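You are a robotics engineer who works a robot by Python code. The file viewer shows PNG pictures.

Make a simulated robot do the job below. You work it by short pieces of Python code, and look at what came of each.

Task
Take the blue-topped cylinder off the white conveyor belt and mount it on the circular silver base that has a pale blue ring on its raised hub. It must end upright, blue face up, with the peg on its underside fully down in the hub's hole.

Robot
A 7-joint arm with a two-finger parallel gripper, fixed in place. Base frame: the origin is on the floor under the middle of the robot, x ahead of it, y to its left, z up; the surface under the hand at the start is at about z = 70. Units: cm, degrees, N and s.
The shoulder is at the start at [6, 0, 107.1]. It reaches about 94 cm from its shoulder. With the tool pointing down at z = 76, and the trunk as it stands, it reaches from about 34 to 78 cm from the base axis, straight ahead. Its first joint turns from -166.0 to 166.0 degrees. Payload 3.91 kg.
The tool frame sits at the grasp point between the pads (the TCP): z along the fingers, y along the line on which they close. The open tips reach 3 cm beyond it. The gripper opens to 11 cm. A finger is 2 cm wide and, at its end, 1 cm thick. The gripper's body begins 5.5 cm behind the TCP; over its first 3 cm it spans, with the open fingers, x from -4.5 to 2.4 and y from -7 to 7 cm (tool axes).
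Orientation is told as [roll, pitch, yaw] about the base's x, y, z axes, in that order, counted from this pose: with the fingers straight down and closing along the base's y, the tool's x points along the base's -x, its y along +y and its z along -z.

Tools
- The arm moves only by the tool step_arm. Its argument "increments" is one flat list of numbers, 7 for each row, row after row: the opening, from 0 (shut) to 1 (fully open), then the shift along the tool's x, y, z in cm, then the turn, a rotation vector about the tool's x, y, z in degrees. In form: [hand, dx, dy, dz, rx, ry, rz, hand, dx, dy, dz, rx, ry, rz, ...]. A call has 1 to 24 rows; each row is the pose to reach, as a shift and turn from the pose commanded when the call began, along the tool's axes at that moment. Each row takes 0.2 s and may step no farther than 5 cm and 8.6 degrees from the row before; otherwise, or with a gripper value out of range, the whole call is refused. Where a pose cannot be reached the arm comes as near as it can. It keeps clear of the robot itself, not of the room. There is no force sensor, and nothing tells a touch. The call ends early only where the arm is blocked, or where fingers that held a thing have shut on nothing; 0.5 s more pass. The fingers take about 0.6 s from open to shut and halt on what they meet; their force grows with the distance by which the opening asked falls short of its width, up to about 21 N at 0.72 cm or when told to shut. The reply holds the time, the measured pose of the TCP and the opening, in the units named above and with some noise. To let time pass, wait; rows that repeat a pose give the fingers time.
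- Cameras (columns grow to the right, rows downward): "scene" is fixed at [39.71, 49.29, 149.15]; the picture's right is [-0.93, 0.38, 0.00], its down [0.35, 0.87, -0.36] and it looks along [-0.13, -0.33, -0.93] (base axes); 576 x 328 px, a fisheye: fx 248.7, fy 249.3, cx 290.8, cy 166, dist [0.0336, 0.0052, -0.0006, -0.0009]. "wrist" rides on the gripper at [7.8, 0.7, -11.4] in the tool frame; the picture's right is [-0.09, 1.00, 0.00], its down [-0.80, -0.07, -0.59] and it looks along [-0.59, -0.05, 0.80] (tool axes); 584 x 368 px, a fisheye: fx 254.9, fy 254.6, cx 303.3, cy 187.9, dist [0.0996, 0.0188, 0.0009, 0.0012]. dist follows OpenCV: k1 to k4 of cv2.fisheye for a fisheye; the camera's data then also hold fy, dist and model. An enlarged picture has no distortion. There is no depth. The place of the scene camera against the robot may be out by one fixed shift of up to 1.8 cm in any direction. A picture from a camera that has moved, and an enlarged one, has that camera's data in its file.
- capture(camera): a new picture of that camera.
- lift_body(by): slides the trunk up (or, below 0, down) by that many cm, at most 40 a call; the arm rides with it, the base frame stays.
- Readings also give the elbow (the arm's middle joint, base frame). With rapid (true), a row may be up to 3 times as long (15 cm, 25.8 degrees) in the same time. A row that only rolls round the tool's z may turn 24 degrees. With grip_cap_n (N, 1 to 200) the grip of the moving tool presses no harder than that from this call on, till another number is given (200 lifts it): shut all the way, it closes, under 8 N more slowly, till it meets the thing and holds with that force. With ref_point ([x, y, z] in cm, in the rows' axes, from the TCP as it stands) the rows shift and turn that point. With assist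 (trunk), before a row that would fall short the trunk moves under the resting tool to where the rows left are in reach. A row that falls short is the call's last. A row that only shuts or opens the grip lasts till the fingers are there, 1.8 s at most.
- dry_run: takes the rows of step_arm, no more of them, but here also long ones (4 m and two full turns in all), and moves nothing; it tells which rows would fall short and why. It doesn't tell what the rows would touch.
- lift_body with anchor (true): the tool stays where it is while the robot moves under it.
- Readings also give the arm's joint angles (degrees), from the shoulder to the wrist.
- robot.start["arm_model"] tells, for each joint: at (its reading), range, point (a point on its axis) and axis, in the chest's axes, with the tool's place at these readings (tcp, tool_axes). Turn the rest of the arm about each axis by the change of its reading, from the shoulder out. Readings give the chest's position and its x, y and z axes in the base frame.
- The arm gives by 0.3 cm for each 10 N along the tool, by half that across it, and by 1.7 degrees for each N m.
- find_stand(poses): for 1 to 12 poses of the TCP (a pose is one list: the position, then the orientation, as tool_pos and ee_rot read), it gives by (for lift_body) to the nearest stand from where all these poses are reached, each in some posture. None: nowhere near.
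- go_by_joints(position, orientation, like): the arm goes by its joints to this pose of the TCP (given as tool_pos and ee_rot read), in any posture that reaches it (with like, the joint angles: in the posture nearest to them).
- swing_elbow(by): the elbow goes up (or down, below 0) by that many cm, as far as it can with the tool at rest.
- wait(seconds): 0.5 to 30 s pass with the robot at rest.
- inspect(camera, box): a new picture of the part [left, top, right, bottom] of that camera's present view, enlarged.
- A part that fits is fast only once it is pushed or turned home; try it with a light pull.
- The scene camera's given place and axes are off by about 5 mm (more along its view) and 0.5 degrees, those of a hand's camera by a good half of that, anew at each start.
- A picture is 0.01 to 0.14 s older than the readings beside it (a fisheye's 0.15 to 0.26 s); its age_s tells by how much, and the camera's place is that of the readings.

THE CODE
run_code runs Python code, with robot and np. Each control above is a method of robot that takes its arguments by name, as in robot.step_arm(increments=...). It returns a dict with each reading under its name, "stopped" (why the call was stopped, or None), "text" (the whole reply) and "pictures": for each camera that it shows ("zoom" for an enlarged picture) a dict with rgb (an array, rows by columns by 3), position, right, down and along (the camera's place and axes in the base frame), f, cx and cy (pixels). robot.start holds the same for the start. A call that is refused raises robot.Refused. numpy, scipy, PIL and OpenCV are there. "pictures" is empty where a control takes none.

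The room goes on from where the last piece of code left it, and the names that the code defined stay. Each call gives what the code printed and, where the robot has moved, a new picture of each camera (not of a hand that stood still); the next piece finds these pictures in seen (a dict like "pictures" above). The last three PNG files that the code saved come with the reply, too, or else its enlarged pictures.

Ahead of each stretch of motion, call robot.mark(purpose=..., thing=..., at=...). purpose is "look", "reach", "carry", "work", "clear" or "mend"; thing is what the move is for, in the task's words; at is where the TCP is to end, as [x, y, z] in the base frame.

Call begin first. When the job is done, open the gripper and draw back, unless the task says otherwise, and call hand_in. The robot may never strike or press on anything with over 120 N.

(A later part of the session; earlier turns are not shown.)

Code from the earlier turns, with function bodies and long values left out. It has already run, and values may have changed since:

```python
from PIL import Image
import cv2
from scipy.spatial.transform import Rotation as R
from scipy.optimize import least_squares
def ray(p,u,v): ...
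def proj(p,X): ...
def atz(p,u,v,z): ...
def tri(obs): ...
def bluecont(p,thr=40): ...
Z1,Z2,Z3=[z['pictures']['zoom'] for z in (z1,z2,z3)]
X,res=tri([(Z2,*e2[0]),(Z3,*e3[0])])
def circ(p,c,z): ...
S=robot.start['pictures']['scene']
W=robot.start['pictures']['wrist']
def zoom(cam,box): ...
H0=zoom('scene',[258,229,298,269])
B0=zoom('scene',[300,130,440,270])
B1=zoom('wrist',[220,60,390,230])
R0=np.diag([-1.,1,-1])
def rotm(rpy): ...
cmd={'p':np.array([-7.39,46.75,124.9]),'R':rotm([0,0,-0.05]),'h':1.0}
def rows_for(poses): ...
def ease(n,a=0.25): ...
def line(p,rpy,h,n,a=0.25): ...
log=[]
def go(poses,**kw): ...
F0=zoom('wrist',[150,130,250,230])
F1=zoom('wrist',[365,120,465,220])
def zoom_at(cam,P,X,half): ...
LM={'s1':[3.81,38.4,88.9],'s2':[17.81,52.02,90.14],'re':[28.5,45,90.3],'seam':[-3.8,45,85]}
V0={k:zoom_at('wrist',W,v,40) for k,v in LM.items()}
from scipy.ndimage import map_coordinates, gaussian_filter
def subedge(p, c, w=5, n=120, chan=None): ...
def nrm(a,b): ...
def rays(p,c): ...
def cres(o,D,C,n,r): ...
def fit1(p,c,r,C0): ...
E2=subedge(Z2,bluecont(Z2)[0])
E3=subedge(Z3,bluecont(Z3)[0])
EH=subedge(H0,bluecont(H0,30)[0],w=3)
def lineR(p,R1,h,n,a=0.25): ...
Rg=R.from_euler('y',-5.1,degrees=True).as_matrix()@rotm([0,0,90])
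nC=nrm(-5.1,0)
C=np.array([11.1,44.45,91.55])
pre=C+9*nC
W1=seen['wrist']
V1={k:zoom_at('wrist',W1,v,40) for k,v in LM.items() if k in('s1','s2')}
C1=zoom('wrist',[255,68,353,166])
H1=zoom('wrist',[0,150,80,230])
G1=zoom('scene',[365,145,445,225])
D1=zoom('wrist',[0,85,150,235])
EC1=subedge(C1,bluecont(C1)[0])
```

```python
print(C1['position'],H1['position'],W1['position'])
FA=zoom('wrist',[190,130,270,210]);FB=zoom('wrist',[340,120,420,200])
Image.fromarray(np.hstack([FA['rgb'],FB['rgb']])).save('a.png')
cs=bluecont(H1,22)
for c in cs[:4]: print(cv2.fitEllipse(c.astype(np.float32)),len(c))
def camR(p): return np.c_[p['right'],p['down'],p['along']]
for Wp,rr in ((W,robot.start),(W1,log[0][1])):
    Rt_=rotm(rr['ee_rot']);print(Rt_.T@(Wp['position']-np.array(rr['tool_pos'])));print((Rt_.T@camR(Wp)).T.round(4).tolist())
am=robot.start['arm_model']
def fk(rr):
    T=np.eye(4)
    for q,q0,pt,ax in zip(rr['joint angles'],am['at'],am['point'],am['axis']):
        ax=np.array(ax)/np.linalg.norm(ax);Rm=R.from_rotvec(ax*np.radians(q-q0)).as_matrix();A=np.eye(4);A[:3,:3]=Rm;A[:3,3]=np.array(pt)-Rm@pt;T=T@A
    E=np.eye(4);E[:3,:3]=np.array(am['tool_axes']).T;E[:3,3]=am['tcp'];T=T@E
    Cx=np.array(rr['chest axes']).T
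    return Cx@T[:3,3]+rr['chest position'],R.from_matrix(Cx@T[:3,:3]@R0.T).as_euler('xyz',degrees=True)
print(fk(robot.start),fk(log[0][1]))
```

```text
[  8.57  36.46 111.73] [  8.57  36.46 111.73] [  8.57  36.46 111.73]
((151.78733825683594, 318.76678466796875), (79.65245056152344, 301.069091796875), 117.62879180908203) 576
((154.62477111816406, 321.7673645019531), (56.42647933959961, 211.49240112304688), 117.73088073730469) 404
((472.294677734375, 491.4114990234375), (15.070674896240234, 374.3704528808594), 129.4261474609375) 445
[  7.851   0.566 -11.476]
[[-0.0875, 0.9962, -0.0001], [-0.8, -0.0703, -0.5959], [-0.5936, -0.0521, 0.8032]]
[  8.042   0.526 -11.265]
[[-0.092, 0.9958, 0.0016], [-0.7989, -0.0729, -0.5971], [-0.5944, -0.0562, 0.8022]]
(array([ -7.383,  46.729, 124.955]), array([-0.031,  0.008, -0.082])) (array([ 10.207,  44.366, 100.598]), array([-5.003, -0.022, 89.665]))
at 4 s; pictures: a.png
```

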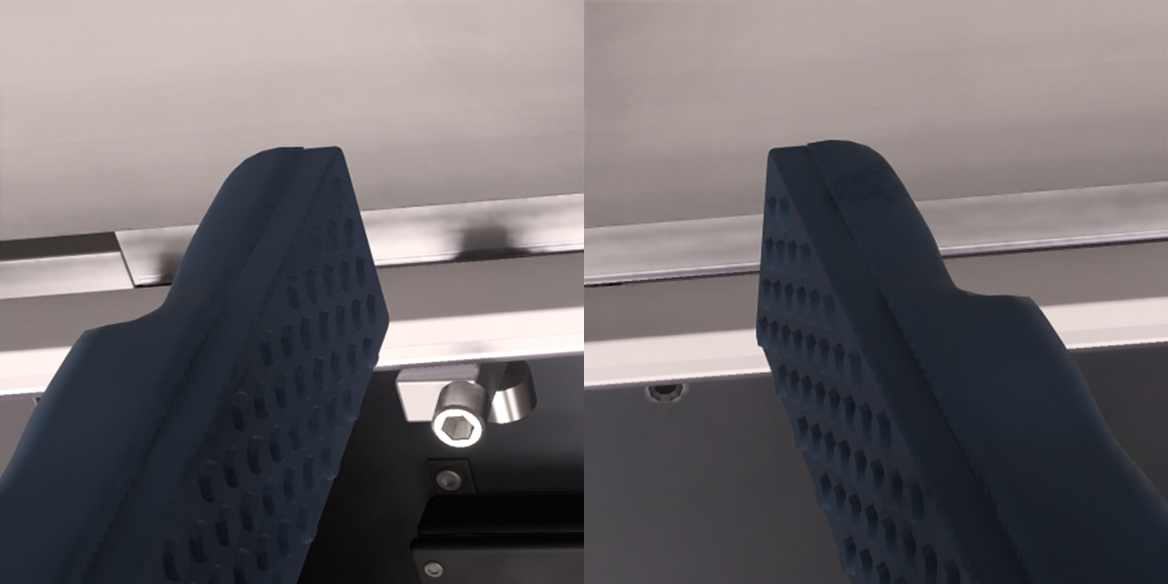

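```python
def orth(M): U,_,Vt=np.linalg.svd(M);return U@Vt
Mnom=orth(np.array([[-0.0895,0.996,0.0007],[-0.7995,-0.0716,-0.5960],[-0.5935,-0.054,0.8027]]).T);tnom=np.array([7.8,0.7,-11.4])
def crays(p,c): return rays(p,np.atleast_2d(c))@orth(camR(p))
views=[(robot.start,W),(log[0][1],W1)]
# observations: (view index or 'S', name, rays in camera axes)
cobs=[('S','cyl',crays(Z2,E2[::3])),(0,'cyl',crays(Z3,E3[::3])),(1,'cyl',crays(C1,EC1[::3])),
      ('S','hub',crays(H0,EH[::3])),(1,'hub',crays(H1,subedge(H1,cs[0],w=3)[::3])),
      ('S','hubi',crays(H0,subedge(H0,bluecont(H0,30)[1],w=3)[::3])),(1,'hubi',crays(H1,subedge(H1,cs[1],w=3)[::3]))]
pobs=[('S','s1',crays(Z2,(331.5,74.5))),('S','s2',crays(Z2,(202.5,563))),(0,'s1',crays(Z3,(51,45))),(0,'s2',crays(V0['s2'],(860.5-576,294))),
      (1,'s1',crays(V1['s1'],(282,338))),(1,'s2',crays(V1['s2'],(886-576,319)))]
fobs=[(crays(F0,(389,140)),1,-1,11.0),(crays(F0,(433,270)),-1,-1,11.0),(crays(F1,(131,128)),1,1,11.0),(crays(F1,(112,266)),-1,1,11.0),
      (crays(FA,(341,146)),1,-1,8.0),(crays(FA,(389,322)),-1,-1,8.0),(crays(FB,(768-584,149)),1,1,8.0),(crays(FB,(756-584,333)),-1,1,8.0)]
def rv(d): return R.from_rotvec(np.radians(d)).as_matrix()
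def lg(M): return R.from_matrix(M).as_rotvec(degrees=True)
init={'mt':np.zeros(3),'mr':np.zeros(3),'st':np.zeros(3),'sr':np.zeros(3),'cyl':np.array([11.1,44.5,91.7,-5.1,0,2.5]),'hub':np.array([42,46,99,0,0,2.4,1.7]),
      's1':np.array(LM['s1']),'s2':np.array(LM['s2']),'fing':np.array([1.0,0.0,3.0])}
extra=[]
def bundle(show=('mt','mr','st','sr','cyl','hub','fing')):
    for i in range(len(views)): init.setdefault('v%d'%i,np.zeros(6))
    keys=list(init);idx=np.cumsum([0]+[len(init[k]) for k in keys])
    un=lambda x:{k:x[idx[i]:idx[i+1]] for i,k in enumerate(keys)}
    FK=[fk(v[0]) for v in views]
    def poses(q):
        T=[(np.array(v[0]['tool_pos'])+q['v%d'%i][:3],rv(q['v%d'%i][3:])@rotm(v[0]['ee_rot'])) for i,v in enumerate(views)]
        mt=tnom+q['mt'];mR=rv(q['mr'])@Mnom
        cam={i:(p+Rm@mt,Rm@mR) for i,(p,Rm) in enumerate(T)};cam['S']=(S['position']+q['st'],rv(q['sr'])@orth(camR(S)));cam['T']=(mt,mR)
        return T,cam
    def f(x):
        q=un(x);T,cam=poses(q);o=[q['mt']/0.25,q['mr']/0.3,q['st']/1.0,q['sr']/0.4,(q['fing']-[1,0.05,3])/[0.05,0.1,0.1],q['hub'][3:5]/1.0]
        for i,(rr,Wp) in enumerate(views):
            p,Rm=T[i]
            o+=[q['v%d'%i][:3]/0.1,q['v%d'%i][3:]/0.12,(p-FK[i][0])/0.12,lg(Rm@rotm(FK[i][1]).T)/0.12,(p+Rm@tnom-Wp['position'])/0.1,lg(Rm@Mnom@orth(camR(Wp)).T)/0.12]
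        for v,nm,D in cobs:
            c,Rc=cam[v];g=q['hub' if nm=='hubi' else nm];rad=g[6] if nm=='hubi' else g[5]
            o.append(cres(c,D@Rc.T,g[:3],nrm(*g[3:5]),rad)/(0.0012*np.linalg.norm(g[:3]-c)))
        for v,nm,D in pobs:
            c,Rc=cam[v];d=q[nm]-c;o.append((d/np.linalg.norm(d)-Rc@D[0])/0.0005)
        for D,sx,sy,w in fobs:
            c,Rc=cam['T'];d=np.array([sx*q['fing'][0],sy*(w/2+q['fing'][1]),q['fing'][2]])-c;o.append((d/np.linalg.norm(d)-Rc@D[0])/0.002)
        for e in extra: o.append(e(q,T,cam))
        return np.concatenate(o)
    s=least_squares(f,np.concatenate([init[k] for k in keys]).astype(float));q=un(s.x);sd=un(np.sqrt(np.diag(np.linalg.pinv(s.jac.T@s.jac))))
    print('cost',2*s.cost,len(s.fun))
    for k in show: print(k,q[k],'+-',sd[k])
    T,cam=poses(q)
    for p,Rm in T: print(p,R.from_matrix(Rm@R0.T).as_euler('xyz',degrees=True))
    return q,T,cam
q,T,cam=bundle()
p,Rm=T[1];print('cyl in tool',Rm.T@(q['cyl'][:3]-p),Rm.T@nrm(*q['cyl'][3:5]))
# body height from near bottom edge
c,Rc=cam[1];n=nrm(*q['cyl'][3:5])
from scipy.optimize import brentq
for rad in (q['cyl'][5]+0.05,q['cyl'][5]+0.1):
  for v,Zp,uv in ((1,C1,(290,102.5)),(0,Z3,(293,181)),('S',Z2,(176,343))):
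    c,Rc=cam[v];print(v,brentq(lambda h:cres(c,crays(Zp,uv)@Rc.T,q['cyl'][:3]-h*n,n,rad)[0],0.5,6))
```

```text
cost 48.145497504019 375
mt [0.211 0.177 0.102] +- [0.086 0.048 0.137]
mr [ 0.127 -0.041 -0.058] +- [0.128 0.145 0.126]
st [-0.615 -1.285 -0.605] +- [0.293 0.264 0.294]
sr [ 0.17   0.268 -0.206] +- [0.257 0.24  0.155]
cyl [10.774 44.397 92.063 -5.086 -0.028  2.469] +- [0.066 0.076 0.167 0.456 0.486 0.011]
hub [40.788 45.879 99.615  1.806  1.461  2.378  1.661] +- [0.181 0.121 0.185 0.18  0.194 0.015 0.011]
fing [0.98  0.131 2.976] +- [0.016 0.043 0.094]
[ -7.389  46.725 124.961] [ 0.005  0.053 -0.052]
[ 10.191  44.387 100.494] [-5.02   0.028 89.791]
cyl in tool [-0.016  0.157  8.449] [ 0.001  0.001 -1.   ]
1 3.419693230050518
0 3.3938056168254294
S 3.850385344169996
1 3.2094760361123016
0 3.2684156055414464
S 3.7548893804293484
at 4 s; pictures: none, as the robot has not moved
```

```python
print(fit1(H1,subedge(H1,cs[0],w=3),2.378,[41,46,99.6]))
g=cmd['p']+cmd['R']@np.array([-0.02,0.15,8.2])
robot.mark(purpose='reach',thing='blue-topped cylinder',at=[float(v) for v in g.round(1)])
P=lineR(g,cmd['R'],0.62,5,0.4)+[(0.0,g,cmd['R'])]
r=go(P)
```

```text
(array([41.08, 45.9 , 99.6 ,  1.76,  1.48]), np.float64(0.0048))
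time_s: 6.2
tool_pos: [10.75, 44.61, 92.16]
ee_rot: [-5.0, 0.2, 89.9]
width: 4.97
joint angles: [-61.8, 31.1, 30.0, 116.4, -31.7, 40.5, 23.4]
elbow: [14.91, 20.95, 137.98]
joints allow a turn about the tool's z of: [190.0, -220.0]
trunk travel left (down, up): [-51.6, 9.4]
chest position: [-0.04, 0.02, 107.21]
chest axes: [[1.0, 0.0, 0.0], [0.0, 1.0, -0.0004], [0.0, 0.0004, 1.0]]
stopped None cmd [10.88 44.47 92.33]
at 6 s; pictures: scene, wrist
```

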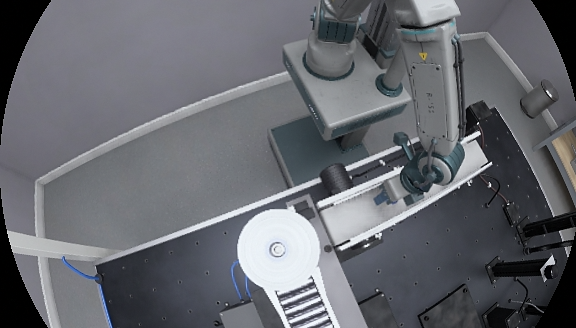

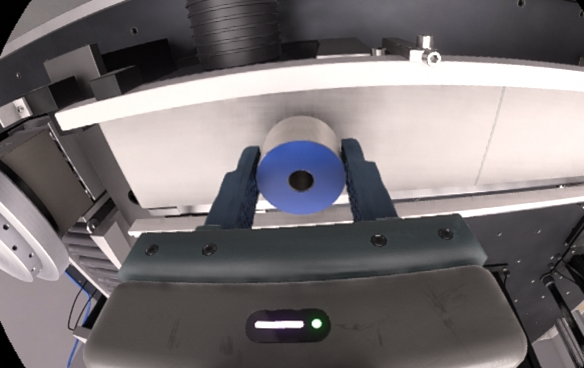

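```python
W2=seen['wrist']
C2=zoom('wrist',[238,100,368,230]);V2=zoom('wrist',[400,25,460,85]);G2=zoom('scene',[360,170,420,230])
Image.fromarray(np.hstack([C2['rgb'][:576],V2['rgb'][:576],G2['rgb']])).save('a.png')
def inhand(Zp,thr=45):
    c=[k for k in bluecont(Zp,thr)][0]
    E=subedge(Zp,c,w=4);D=crays(Zp,E)@cam['T'][1].T;o=cam['T'][0]
    s=least_squares(lambda x:cres(o,D,x[:3],nrm(*x[3:5]),q['cyl'][5]),[0,0,0,0,0],loss='cauchy',f_scale=0.005)
    return s.x,np.median(abs(s.fun)),E[abs(s.fun)<0.01]
ih2=inhand(C2);print(ih2[:2],len(ih2[2]))
```

```text
(array([-0.213, -0.112,  1.537, 18.294, -2.77 ]), np.float64(0.0041423971120559955)) 17
at 6 s; pictures: a.png
```

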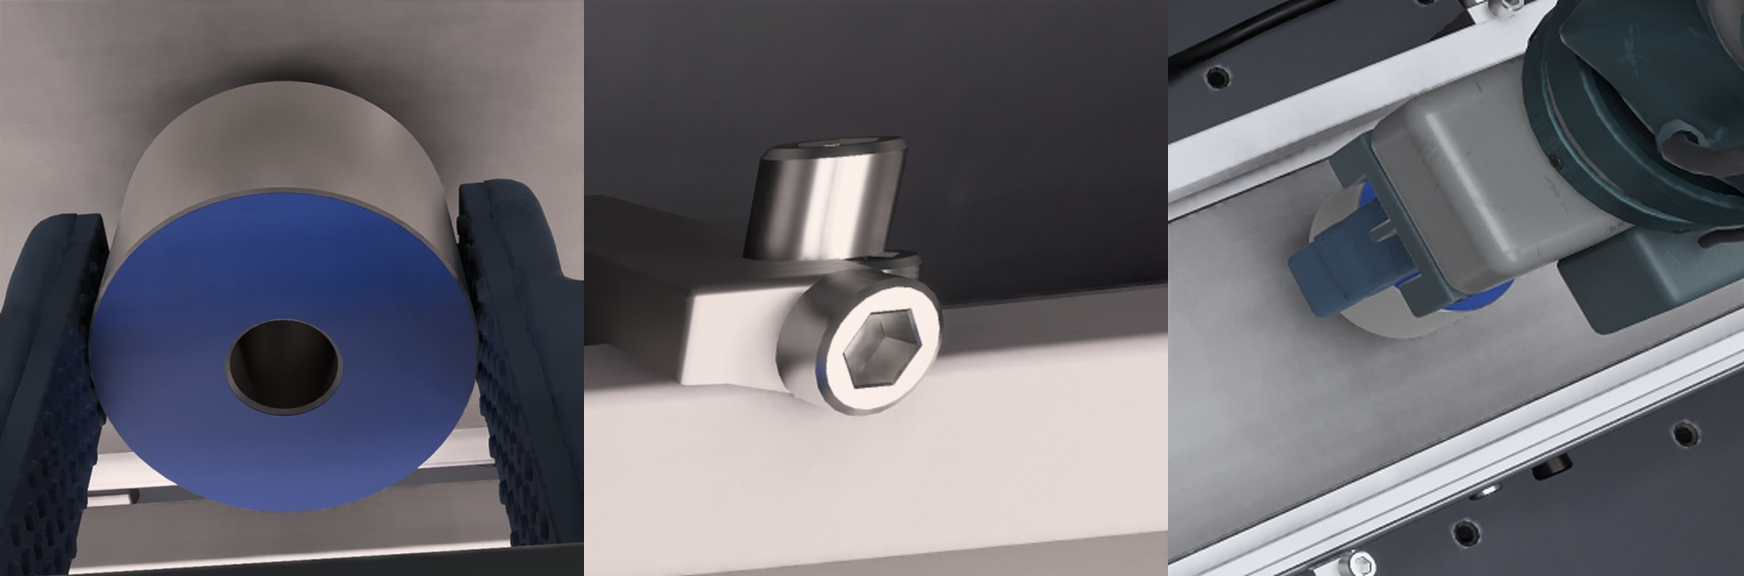

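```python
ih2=inhand(C2,20);print(ih2[:2],len(ih2[2]))
views.append((log[1][1],W2))
pobs.append((2,'s1',crays(V2,(882-584,347.5))))
init['ih']=np.array([0,0,.2,0,0.])
Dih=crays(C2,ih2[2][::3])
extra[:]=[lambda q,T,cam:cres(cam['T'][0],Dih@cam['T'][1].T,q['ih'][:3],nrm(*q['ih'][3:5]),q['cyl'][5])/0.015,
          lambda q,T,cam:np.array([q['ih'][1]/0.03,q['ih'][4]/0.2]),
          lambda q,T,cam:(T[2][1].T@(q['cyl'][:3]-T[2][0])-q['ih'][:3])/[0.03,0.2,0.03]]
q,T,cam=bundle(show=('mt','mr','st','sr','cyl','hub','fing','ih'))
c,Rc=cam['T'];n=nrm(*q['ih'][3:5])
print('body h',brentq(lambda h:cres(c,crays(C2,(285,81))@Rc.T,q['ih'][:3]+h*n,n,q['cyl'][5]+0.06)[0],0.5,6))
# belt height under the cylinder from the seam
def wray(v,Zp,uv): return cam[v][0],cam[v][1]@crays(Zp,uv)[0]
def tri2(L):
    A=sum(np.eye(3)-np.outer(d,d) for o,d in L);b=sum((np.eye(3)-np.outer(d,d))@o for o,d in L);return np.linalg.solve(A,b)
for a,b in(((433,157),(192,96)),((497,262),(343,82))):
    sm=tri2([wray('S',B0,a),wray(0,B1,b)]);print(sm,'total height',(q['cyl'][:3]-sm)@nrm(-5.1,0))
```

```text
(array([-0.063,  0.002,  0.233, -0.433, -0.137]), np.float64(0.0013624046362818998)) 119
cost 63.178788292084434 441
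mt [0.214 0.166 0.094] +- [0.08  0.04  0.133]
mr [ 0.09  -0.034 -0.069] +- [0.109 0.133 0.124]
st [-0.651 -1.26  -0.64 ] +- [0.275 0.259 0.286]
sr [ 0.175  0.275 -0.184] +- [0.254 0.235 0.154]
cyl [10.752 44.42  92.07  -5.104 -0.191  2.466] +- [0.05  0.066 0.144 0.453 0.475 0.009]
hub [40.746 45.911 99.61   1.845  1.467  2.376  1.66 ] +- [0.154 0.113 0.166 0.166 0.184 0.014 0.01 ]
fing [0.981 0.133 2.978] +- [0.015 0.04  0.094]
ih [-0.041  0.002  0.202 -0.34  -0.03 ] +- [0.065 0.016 0.134 0.25  0.156]
[ -7.394  46.725 124.957] [ 0.004  0.061 -0.051]
[ 10.173  44.416 100.493] [-5.019  0.024 89.809]
[10.765 44.419 92.276] [-4.967  0.219 89.908]
body h 3.3980614820504536
[-4.086 40.838 85.553] total height 5.173097127355534
[-4.015 49.868 85.325] total height 5.406449420465399
at 6 s; pictures: none, as the robot has not moved
```

```python
def align(a,b):
    v=np.cross(a,b);s=np.linalg.norm(v)
    return np.eye(3) if s<1e-9 else R.from_rotvec(v/s*np.arctan2(s,a@b)).as_matrix()
nH=nrm(*q['hub'][3:5]);Hc=q['hub'][:3].copy()
Rh=align(np.array([0,0,1.]),nH)@rotm([0,0,90])
P3=Hc+11.5*nH+np.array([0.1,0.05,0]);P0=cmd['p'].copy();P1=P0+14*nC;P2=np.array([20,45,111.0])
t=np.linspace(0,1,400)[:,None];B=(1-t)**3*P0+3*t*(1-t)**2*P1+3*t*t*(1-t)*P2+t**3*P3
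L=np.r_[0,np.cumsum(np.linalg.norm(np.diff(B,axis=0),axis=1))];rvv=R.from_matrix(Rh@cmd['R'].T).as_rotvec()
P=[(0.0,np.array([np.interp(s*L[-1],L,B[:,k]) for k in range(3)]),R.from_rotvec(rvv*np.clip((s-.08)/.92,0,1)).as_matrix()@cmd['R']) for s in ease(15,0.3)]
print(np.array([p[1] for p in P]))
d=robot.dry_run(increments=rows_for(P))['text'];print(d)
if 'every row' in d:
    robot.mark(purpose='carry',thing='blue-topped cylinder',at=[float(v) for v in (Hc+3.55*nH).round(1)])
    r=go(P)
```

```text
[[ 10.844  44.47   92.77 ]
 [ 10.783  44.473  94.081]
 [ 10.856  44.486  96.267]
 [ 11.41   44.528  99.274]
 [ 13.014  44.627 102.732]
 [ 15.687  44.781 105.599]
 [ 19.037  44.972 107.645]
 [ 22.714  45.181 109.028]
 [ 26.538  45.4   109.94 ]
 [ 30.425  45.624 110.525]
 [ 34.232  45.845 110.869]
 [ 37.285  46.024 111.023]
 [ 39.469  46.152 111.081]
 [ 40.779  46.229 111.098]
 [ 41.216  46.255 111.1  ]]
every row is in reach
time_s: 9.6
tool_pos: [41.29, 46.15, 111.25]
ee_rot: [1.6, 1.5, 90.3]
width: 4.97
joint angles: [-34.1, 36.2, 31.4, 71.3, -17.5, 79.3, -25.9]
elbow: [25.6, 15.71, 135.99]
joints allow a turn about the tool's z of: [220.0, -170.0]
trunk travel left (down, up): [-51.6, 9.4]
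chest position: [-0.03, 0.02, 107.21]
chest axes: [[1.0, 0.0, -0.0001], [0.0, 1.0, -0.0004], [0.0001, 0.0004, 1.0]]
stopped None cmd [ 41.22  46.26 111.1 ]
at 10 s; pictures: scene, wrist
```

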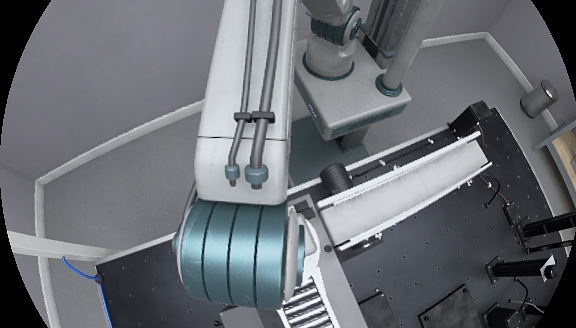

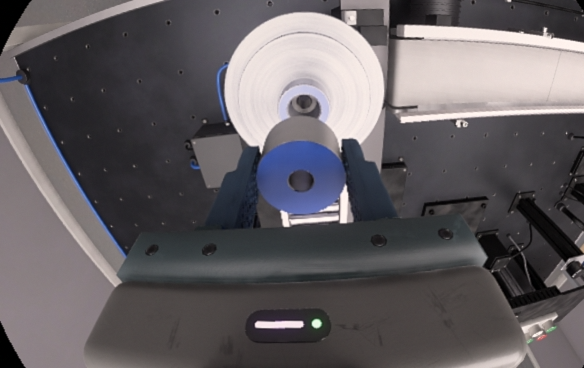

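```python
W3=seen['wrist']
C3=zoom('wrist',[238,100,368,230]);H3=zoom('wrist',[263,62,345,144]);D3=zoom('wrist',[215,2,395,182])
V3={k:zoom_at('wrist',W3,q[k],25) for k in('s1','s2')}
Image.fromarray(np.vstack([np.hstack([C3['rgb'],H3['rgb'],D3['rgb']]),np.hstack([V3['s1']['rgb'],V3['s2']['rgb'],0*D3['rgb']])])).save('a.png')
ih3=inhand(C3,20);print(ih3[:2],len(ih3[2]))
for c in bluecont(H3,18)[:4]: print(cv2.fitEllipse(c.astype(np.float32)),len(c))
```

```text
(array([-0.047,  0.002,  0.206, -0.392, -0.18 ]), np.float64(0.0013467432420029013)) 118
((293.08447265625, 339.46087646484375), (292.2473449707031, 312.73291015625), 92.7114486694336) 1183
((271.3270263671875, 574.6522827148438), (20.93311882019043, 238.81776428222656), 90.01030731201172) 462
at 10 s; pictures: a.png
```

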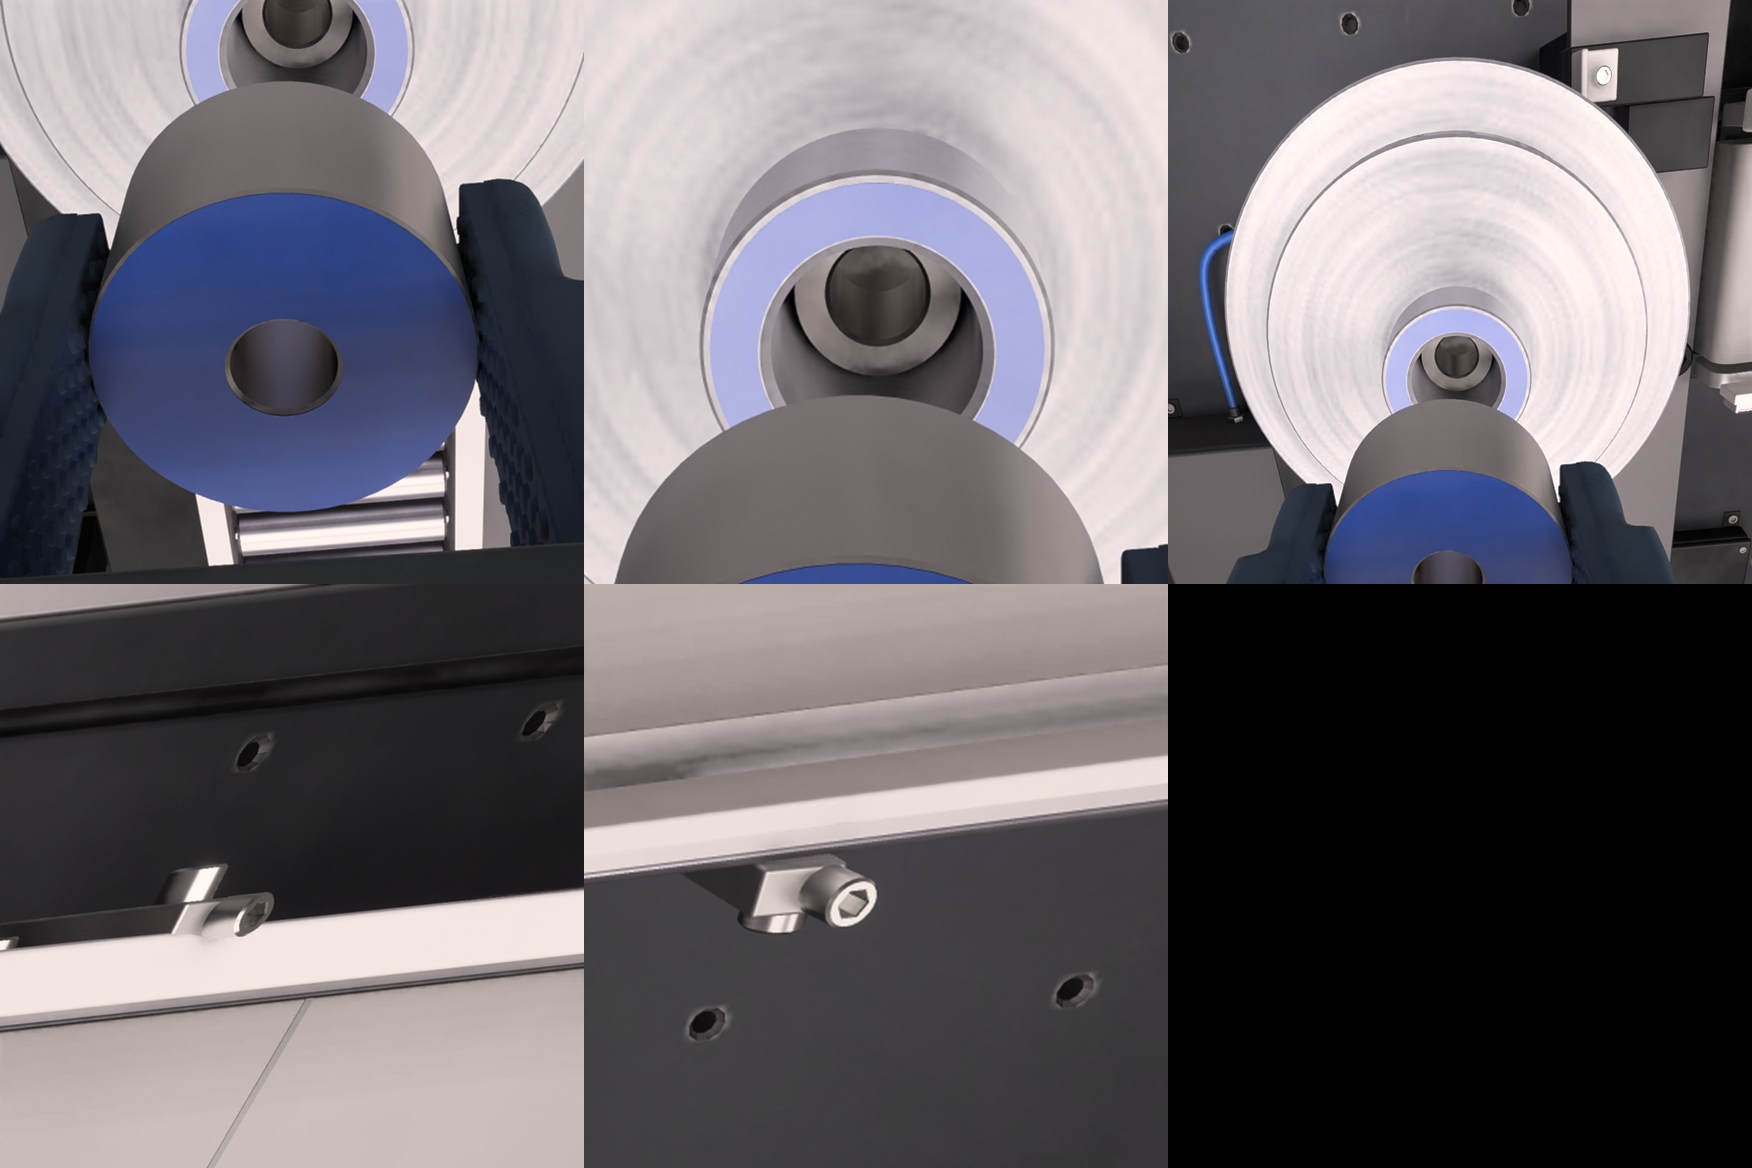

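```python
c=bluecont(H3,18)[0];dd=np.hypot(c[:,0]-293,(c[:,1]-346)*1.03)
co=c[(dd>150)&(c[:,1]<415)];ci=c[(dd<130)&(c[:,1]<395)]
Eo=subedge(H3,co,w=3);Eo=Eo[Eo[:,1]<415];Ei=subedge(H3,ci,w=3);Ei=Ei[Ei[:,1]<395]
print(len(Eo),len(Ei),fit1(H3,Eo,q['hub'][5],Hc),fit1(H3,Ei,q['hub'][6],Hc))
views.append((log[2][1],W3))
cobs+= [(3,'hub',crays(H3,Eo[::2])),(3,'hubi',crays(H3,Ei[::2]))]
pobs+=[(3,'s1',crays(V3['s1'],(255,914.5-584))),(3,'s2',crays(V3['s2'],(852-584,903.5-584)))]
init['s3']=np.array([35,37,88.])
pobs+=[(3,'s3',crays(D3,(1603.5-1168,75))),('S','s3',crays(Z1,(357.5,73.5))),(1,'s3',crays(D1,(941-576,114.5)))]
q,T,cam=bundle(show=('mt','mr','st','sr','cyl','hub','fing','ih','s3'))
p,Rm=T[3];print('hub in tool',Rm.T@(q['hub'][:3]-p),np.degrees(Rm.T@-nrm(*q['hub'][3:5])))
# depth of the hole's floor: annulus centre
n=nrm(*q['hub'][3:5])
b=tri2([wray(3,H3,(877.5-584,293)),wray('S',H0,(291.5,289))]);print(b,(q['hub'][:3]-b)@n,np.degrees((q['hub'][:3]-b)/np.linalg.norm(q['hub'][:3]-b)))
```

```text
76 74 (array([40.76, 46.24, 99.42,  2.03,  1.36]), np.float64(0.0014)) (array([40.76, 46.08, 99.91,  2.07,  2.19]), np.float64(0.0011))
cost 83.4431474373404 549
mt [0.212 0.159 0.102] +- [0.076 0.032 0.132]
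mr [ 0.08  -0.045 -0.092] +- [0.086 0.122 0.094]
st [-0.696 -1.224 -0.737] +- [0.157 0.183 0.201]
sr [ 0.162  0.282 -0.134] +- [0.185 0.165 0.108]
cyl [10.749 44.424 92.072 -5.152 -0.18   2.464] +- [0.044 0.058 0.131 0.43  0.471 0.007]
hub [40.692 45.941 99.615  1.807  1.488  2.361  1.668] +- [0.055 0.077 0.143 0.141 0.176 0.007 0.006]
fing [0.98  0.13  2.975] +- [0.015 0.039 0.093]
ih [-0.04   0.001  0.2   -0.357 -0.027] +- [0.06  0.015 0.129 0.246 0.154]
s3 [34.155 37.935 89.872] +- [0.053 0.074 0.138]
[ -7.395  46.72  124.947] [-0.004  0.069 -0.049]
[ 10.17   44.424 100.486] [-5.03   0.054 89.843]
[10.764 44.42  92.275] [-4.967  0.22  89.91 ]
[ 41.211  46.193 111.272] [ 1.665  1.433 90.228]
hub in tool [-0.041  0.181 11.67 ] [ 0.048  0.148 57.296]
[40.591 45.871 96.737] 2.880986132339538 [ 2.003  1.389 57.244]
at 10 s; pictures: none, as the robot has not moved
```

```python
def circle3(Cc,n,r,ts):
    a=np.cross(n,[0,1,0]);a/=np.linalg.norm(a);b=np.cross(n,a)
    return Cc+r*(np.cos(ts)[:,None]*a+np.sin(ts)[:,None]*b)
def projc(Zp,c,Rc,Xs):
    d=(np.atleast_2d(Xs)-c)@Rc;return np.c_[d[:,0]/d[:,2]*Zp['f']+Zp['cx'],d[:,1]/d[:,2]*Zp['f']+Zp['cy']]
def diskedge(Zp,c,Rc,Cc,n,r,w=6):
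    g=Zp['rgb'].astype(float).mean(2);ts=np.linspace(0,2*np.pi,180,endpoint=False)
    a=projc(Zp,c,Rc,circle3(Cc,n,r,ts));b=projc(Zp,c,Rc,circle3(Cc,n,r+.05,ts));out=[]
    for p_,b_ in zip(a,b):
        if not(10<p_[0]<g.shape[1]-10 and 10<p_[1]<g.shape[0]-10): continue
        nn=(b_-p_)/np.linalg.norm(b_-p_);s=np.arange(-w,w+.01,.1);pr=map_coordinates(g,[p_[1]+s*nn[1],p_[0]+s*nn[0]],order=1)
        hi=pr[:15].mean();lo=pr.min()
        if hi<120 or hi-lo<25: continue
        k=np.argmax(pr<(hi+lo)/2);out.append(p_+s[k]*nn)
    return np.array(out)
c,Rc=cam[3];Hc=q['hub'][:3].copy();nH=nrm(*q['hub'][3:5])
D=crays(D3,np.array([(1268-1168,325),(1646-1168,325),(1457-1168,138)]))@Rc.T
hr=least_squares(lambda x:cres(c,D,Hc-x[0]*nH,nH,x[1]),[3,7]).x
ED=diskedge(D3,c,Rc,Hc-hr[0]*nH,nH,hr[1]);D=crays(D3,ED)@Rc.T
s=least_squares(lambda x:cres(c,D,Hc-x[0]*nH,nH,x[1]),hr,loss='cauchy',f_scale=.02);hr=s.x;print(hr,len(ED),np.median(abs(s.fun)))
def hub_from_disk(Zp,guess,w=6):
    c,Rc=cam['T'];x=np.r_[guess,0,0]
    for ww in (w,5):
        n=nrm(*x[3:5]);E=diskedge(Zp,c,Rc,x[:3]+hr[0]*n,n,hr[1],ww);D=crays(Zp,E)@Rc.T
        for fs in (.2,.02):
            s=least_squares(lambda x:np.r_[cres(c,D,x[:3]+hr[0]*nrm(*x[3:5]),nrm(*x[3:5]),hr[1]),x[3:5]*0.05],x,loss='soft_l1',f_scale=fs);x=s.x
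    return x,len(E),np.median(abs(s.fun))
print(hub_from_disk(D3,[-0.04,0.18,11.67]))
g=cmd['p']+cmd['R']@np.array([0.03,0.18,5.5])
robot.mark(purpose='carry',thing='blue-topped cylinder',at=[float(v) for v in (Hc+3.55*nH).round(1)])
r=go(lineR(g,cmd['R'],0.0,4,0.4))
```

```text
[2.412 6.729] 133 0.002680380006633065
(array([-0.057,  0.179, 11.662,  0.419,  0.158]), 133, np.float64(0.0024837780843700585))
time_s: 11.0
tool_pos: [40.86, 46.05, 105.67]
ee_rot: [1.6, 1.2, 90.2]
width: 4.97
joint angles: [-33.8, 37.8, 30.6, 78.1, -18.5, 71.3, -24.5]
elbow: [26.08, 15.6, 135.19]
joints allow a turn about the tool's z of: [240.0, -170.0]
trunk travel left (down, up): [-51.6, 9.4]
chest position: [-0.02, 0.02, 107.21]
chest axes: [[1.0, 0.0, -0.0002], [0.0, 1.0, -0.0003], [0.0002, 0.0003, 1.0]]
stopped None cmd [ 40.86  46.08 105.61]
at 11 s; pictures: scene, wrist
```

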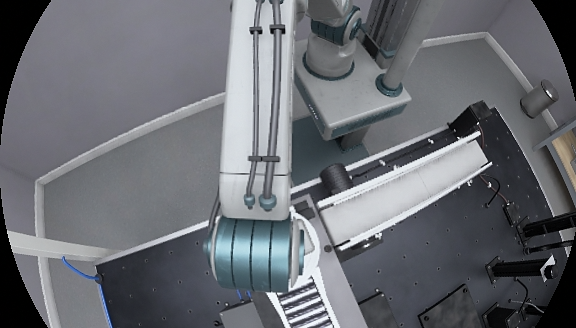

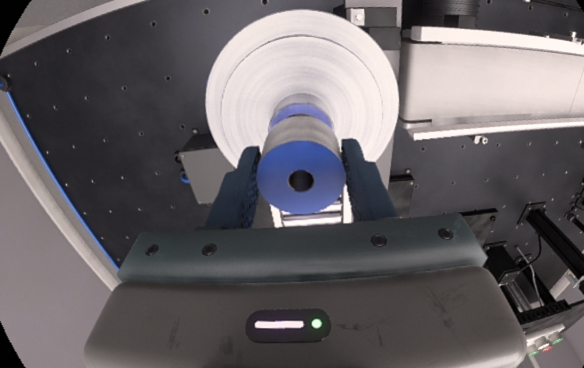

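```python
def check(guess):
    Ck=zoom('wrist',[238,100,368,230]);Dk=zoom('wrist',[195,10,410,200]);Hk=zoom('wrist',[255,70,350,165])
    Image.fromarray(np.hstack([Ck['rgb'],Dk['rgb'],Hk['rgb']])).save('a.png')
    a=inhand(Ck,20);b=hub_from_disk(Dk,guess,8)
    print('cyl in tool',a[0],a[1],len(a[2]));print('hub in tool',b);print('top above hub',b[0][2]-a[0][2])
    return Ck,Dk,Hk,a,b
k4=check([-0.08,0,6.15])
```

```text
cyl in tool [-0.045  0.002  0.204 -0.357 -0.075] 0.0015354165409595666 117
hub in tool (array([ 0.019, -0.04 ,  6.16 ,  0.308,  0.271]), 120, np.float64(0.0015819402932382154))
top above hub 5.956427970155508
at 11 s; pictures: a.png
```

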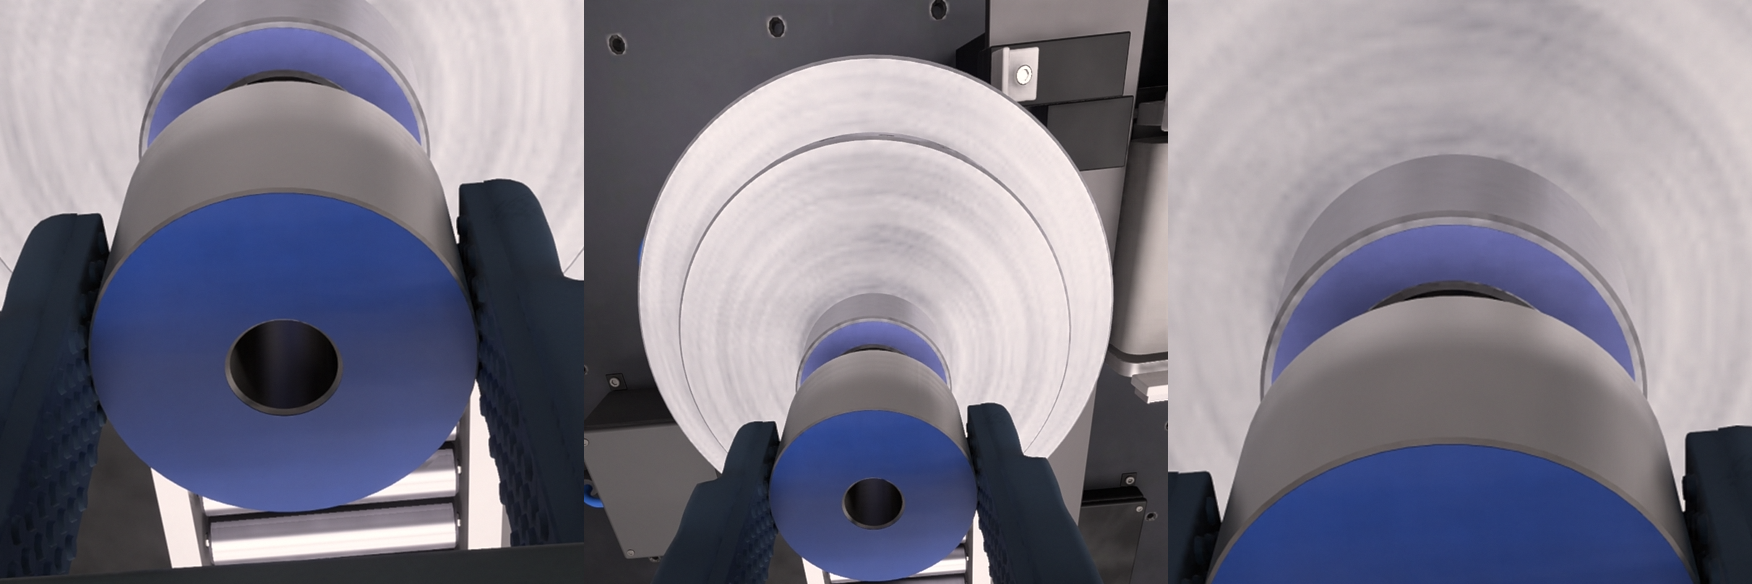

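```python
def rel(lst,h=0.0): return [(h,cmd['p']+cmd['R']@np.array(d,float),cmd['R']) for d in lst]
P=rel([[0.08,-0.04,z] for z in (0.25,0.6,1.0,1.5,2.0,2.4,2.7,2.9)])
robot.mark(purpose='work',thing='blue-topped cylinder',at=[float(v) for v in P[-1][1].round(1)])
r=go(P)
k5=check([-0.06,0,3.6])
```

```text
time_s: 12.8
tool_pos: [40.86, 45.89, 103.2]
ee_rot: [1.9, 1.4, 90.2]
width: 4.97
joint angles: [-33.8, 39.1, 30.1, 80.1, -18.9, 68.3, -24.2]
elbow: [26.8, 16.36, 134.75]
joints allow a turn about the tool's z of: [240.0, -170.0]
trunk travel left (down, up): [-51.6, 9.4]
chest position: [-0.07, -0.04, 107.22]
chest axes: [[1.0, -0.0001, 0.0003], [0.0001, 1.0, 0.0003], [-0.0003, -0.0003, 1.0]]
stopped None cmd [ 40.81  45.93 102.71]
cyl in tool [-0.05   0.003  0.208 -0.247 -0.036] 0.001582859476412679 120
hub in tool (array([-0.147,  0.051,  3.691,  0.252,  0.139]), 118, np.float64(0.0013878868248209386))
top above hub 3.482860079556989
at 13 s; pictures: scene, wrist, a.png
```

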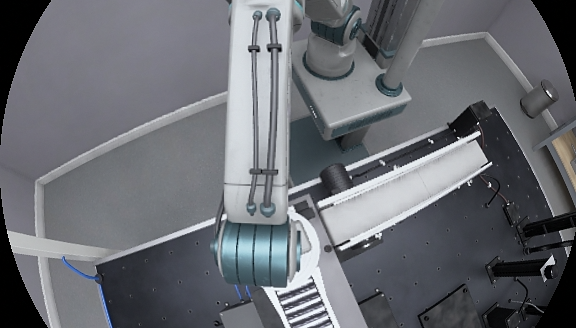

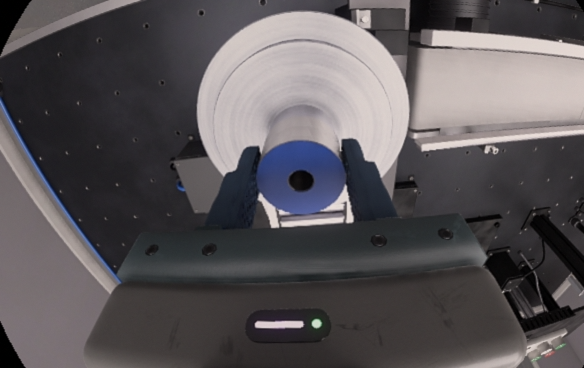

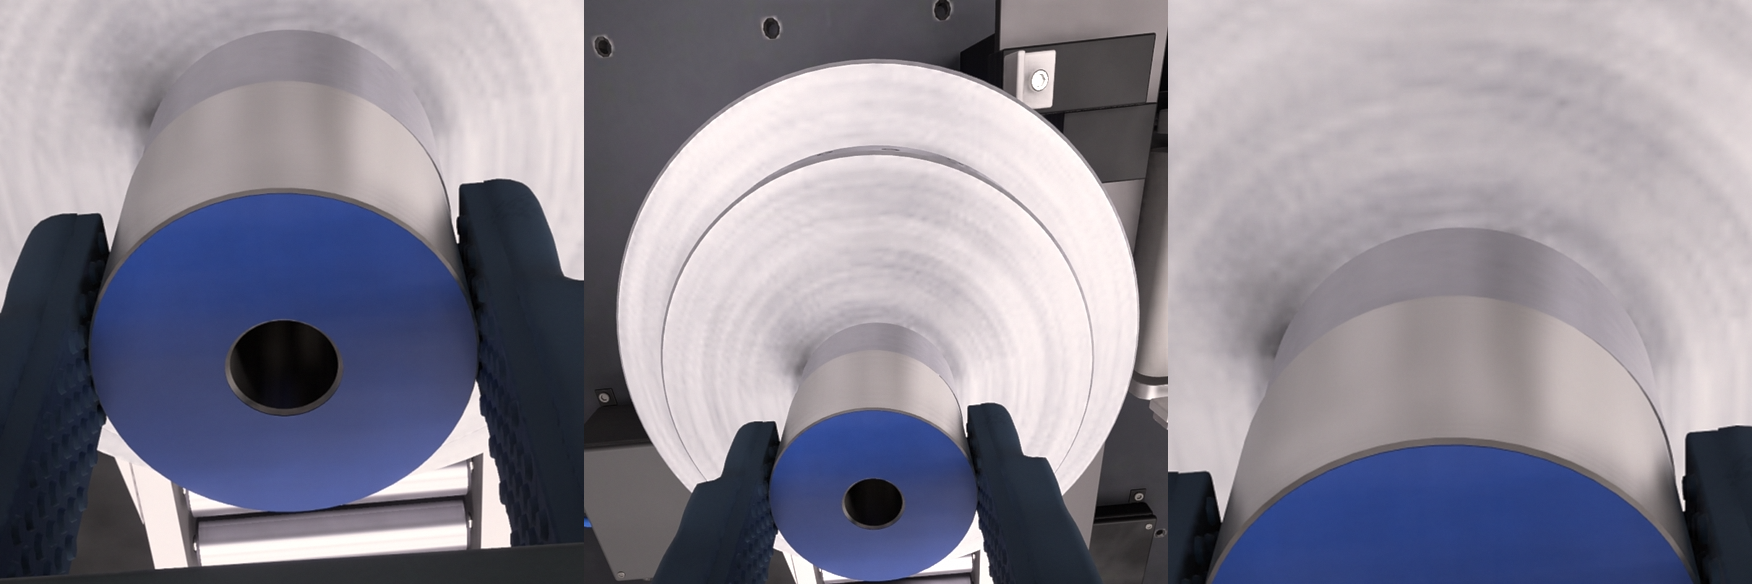

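```python
c,Rc=cam['T'];ih=ih3[0];n=nrm(*ih[3:5])
g_=C3['rgb'].astype(float).mean(2)
# side silhouettes against the bright base, in the hover picture
def xedge(row,x0,x1):
    pr=g_[row,x0:x1];d=np.abs(np.diff(pr));k=d.argmax();w=d[max(k-2,0):k+3];return x0+max(k-2,0)+0.5+(w*np.arange(len(w))).sum()/w.sum()
rs=[]
for row,x0,x1 in [(215,112,128),(225,110,126),(235,108,124),(195,438,452),(205,440,454),(215,442,455)]:
    u=xedge(row,x0,x1);d=Rc@crays(C3,(u,row))[0];m=np.cross(d,n);rs.append(abs((ih[:3]-c)@m/np.linalg.norm(m)))
print(np.array(rs));rb=np.mean(rs)
g2=C2['rgb'].astype(float).mean(2);i2=ih2[0];n2=nrm(*i2[3:5]);hs=[]
for col in range(230,350,20):
    pr=g2[70:105,col];d=np.abs(np.diff(pr));k=d.argmax();w=d[k-2:k+3];v=70+k-2+.5+(w*np.arange(5)).sum()/w.sum()
    hs.append(brentq(lambda h:cres(c,crays(C2,(col,v))@Rc.T,i2[:3]+h*n2,n2,rb)[0],0.5,6))
print(rb,np.array(hs))
A=zoom('wrist',[305,100,365,160]);Bz=zoom('wrist',[245,105,305,165])
Image.fromarray(np.hstack([Bz['rgb'],A['rgb']])).resize((1752,876),Image.LANCZOS).save('a.png')
```

```text
[2.51  2.505 2.505 2.502 2.504 2.502]
2.5047186125224354 [3.499 3.499 3.503 3.501 3.506 3.502]
at 13 s; pictures: a.png
```

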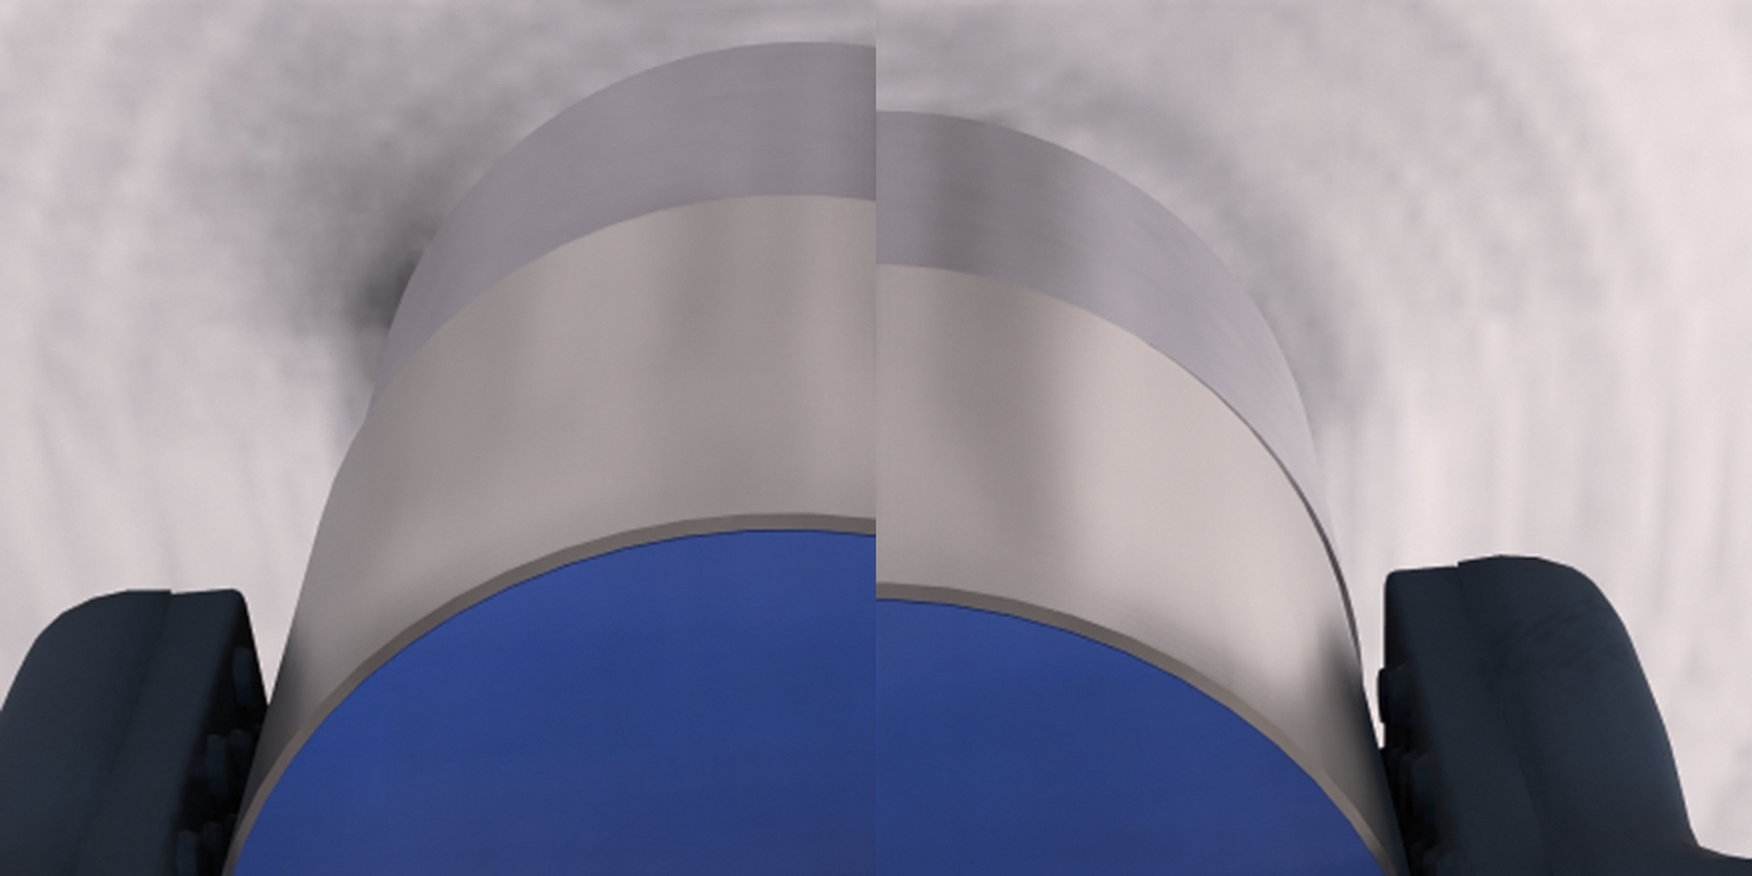

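```python
P=rel([[-0.05,0.03,0.2],[-0.08,0.04,0.4],[-0.08,0.04,0.4],[-0.08,0.04,-0.2],[-0.08,0.04,-0.68]])
robot.mark(purpose='work',thing='blue-topped cylinder',at=[float(v) for v in P[-1][1].round(1)])
r=go(P)
k6=check([-0.06,0,3.8])
```

```text
time_s: 14.3
tool_pos: [40.78, 45.95, 103.39]
ee_rot: [1.8, 1.4, 90.2]
width: 4.97
joint angles: [-33.8, 38.8, 30.0, 80.1, -18.9, 68.4, -24.2]
elbow: [26.76, 16.46, 134.64]
joints allow a turn about the tool's z of: [240.0, -170.0]
trunk travel left (down, up): [-51.6, 9.4]
chest position: [-0.03, 0.01, 107.19]
chest axes: [[1.0, 0.0001, -0.0001], [-0.0001, 1.0, -0.0003], [0.0001, 0.0003, 1.0]]
stopped None cmd [ 40.79  46.03 103.39]
cyl in tool [-0.05   0.001  0.131  0.193  0.076] 0.001420479764065563 117
hub in tool (array([-0.086,  0.073,  3.721,  0.264,  0.122]), 117, np.float64(0.002069560470160603))
top above hub 3.5894225521157743
at 14 s; pictures: scene, wrist, a.png
```

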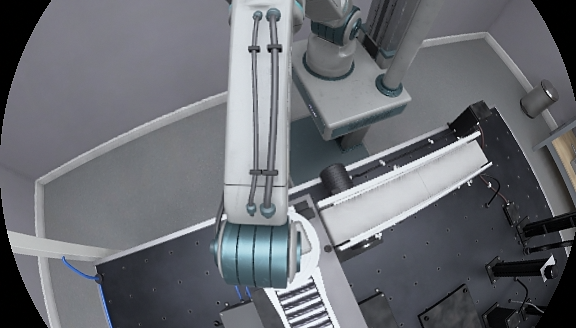

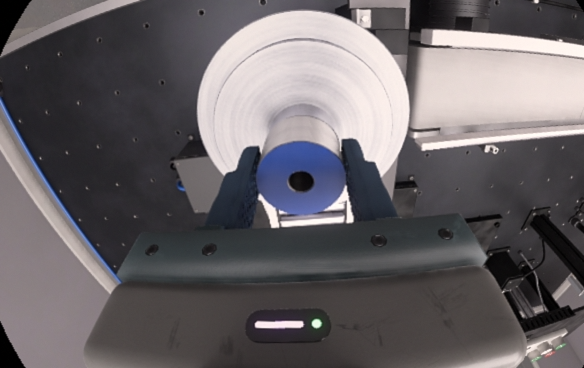

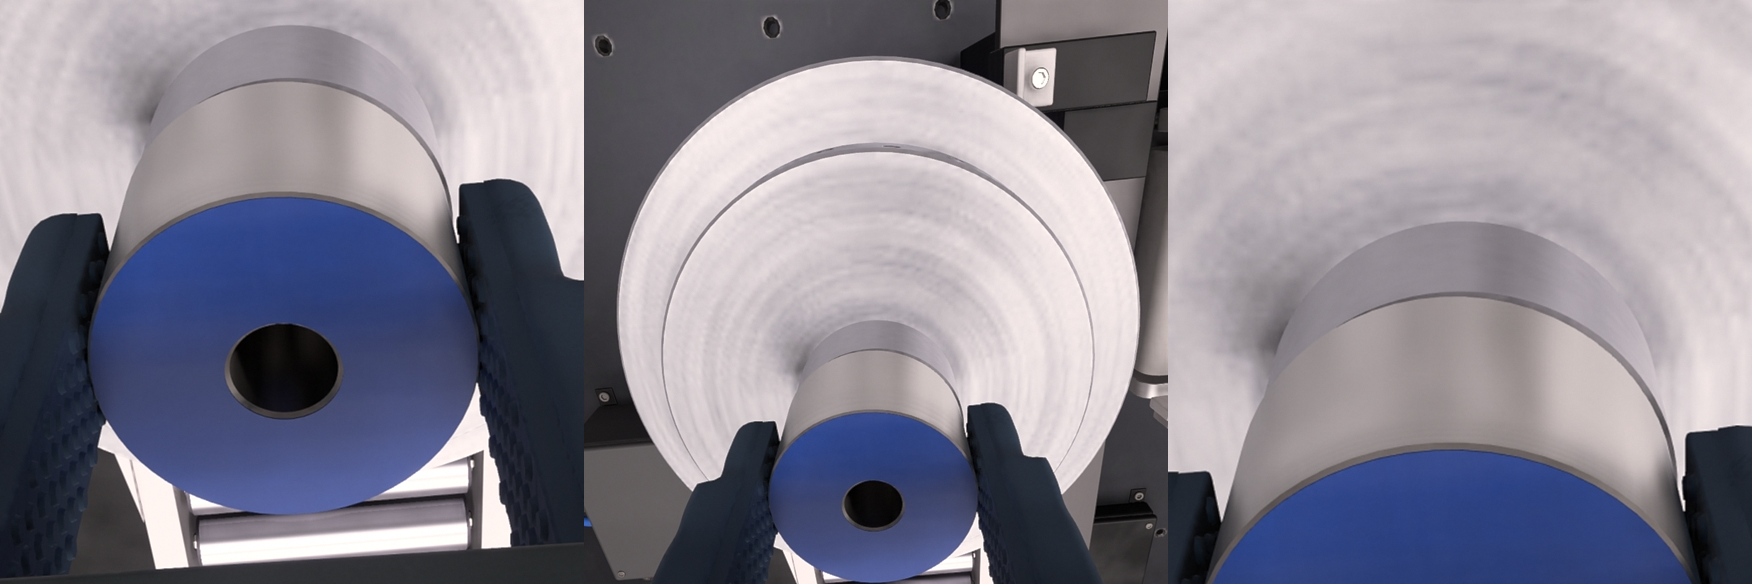

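```python
P=rel([[-0.02,0.04,0.2],[-0.02,0.04,0.35]])
robot.mark(purpose='work',thing='blue-topped cylinder',at=[float(v) for v in P[-1][1].round(1)])
r=go(P)
k7=check([-0.06,0,3.6])
if k7[4][0][2]-k7[3][0][2]<3.53:
    P=rel([[0,0,-0.15]],0.62)+rel([[0,0,-0.3]],0.75)+rel([[0,0,z] for z in(-1.0,-2.8,-5.5,-8.2,-10,-10.6)],0.8)
    robot.mark(purpose='clear',thing='blue-topped cylinder',at=[float(v) for v in P[-1][1].round(1)])
    P=rel([[0,0,0]],0.8)+P[2:]
    r=go(P)
```

```text
time_s: 14.9
tool_pos: [40.82, 45.97, 103.03]
ee_rot: [1.6, 1.4, 90.1]
width: 4.97
joint angles: [-33.8, 38.9, 30.0, 80.3, -18.9, 67.9, -24.1]
elbow: [26.9, 16.17, 134.64]
joints allow a turn about the tool's z of: [240.0, -170.0]
trunk travel left (down, up): [-51.6, 9.4]
chest position: [-0.04, 0.0, 107.21]
chest axes: [[1.0, 0.0001, 0.0], [-0.0001, 1.0, -0.0001], [0.0, 0.0001, 1.0]]
stopped None cmd [ 40.74  46.04 103.04]
cyl in tool [-0.051  0.001  0.134  0.151  0.103] 0.0012813222845171612 115
hub in tool (array([-0.013,  0.085,  3.615,  0.131,  0.182]), 117, np.float64(0.0018858347332342262))
top above hub 3.4815727363796483
time_s: 17.2
tool_pos: [41.2, 46.32, 113.79]
ee_rot: [1.8, 1.3, 90.1]
width: 8.78
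joint angles: [-34.7, 35.6, 31.2, 67.9, -16.7, 83.0, -26.5]
elbow: [25.31, 15.57, 136.34]
joints allow a turn about the tool's z of: [220.0, -160.0]
trunk travel left (down, up): [-51.6, 9.4]
chest position: [-0.03, 0.01, 107.21]
chest axes: [[1.0, 0.0, 0.0], [0.0, 1.0, -0.0003], [0.0, 0.0003, 1.0]]
stopped None cmd [ 41.08  46.31 113.64]
at 17 s; pictures: scene, wrist, a.png
```

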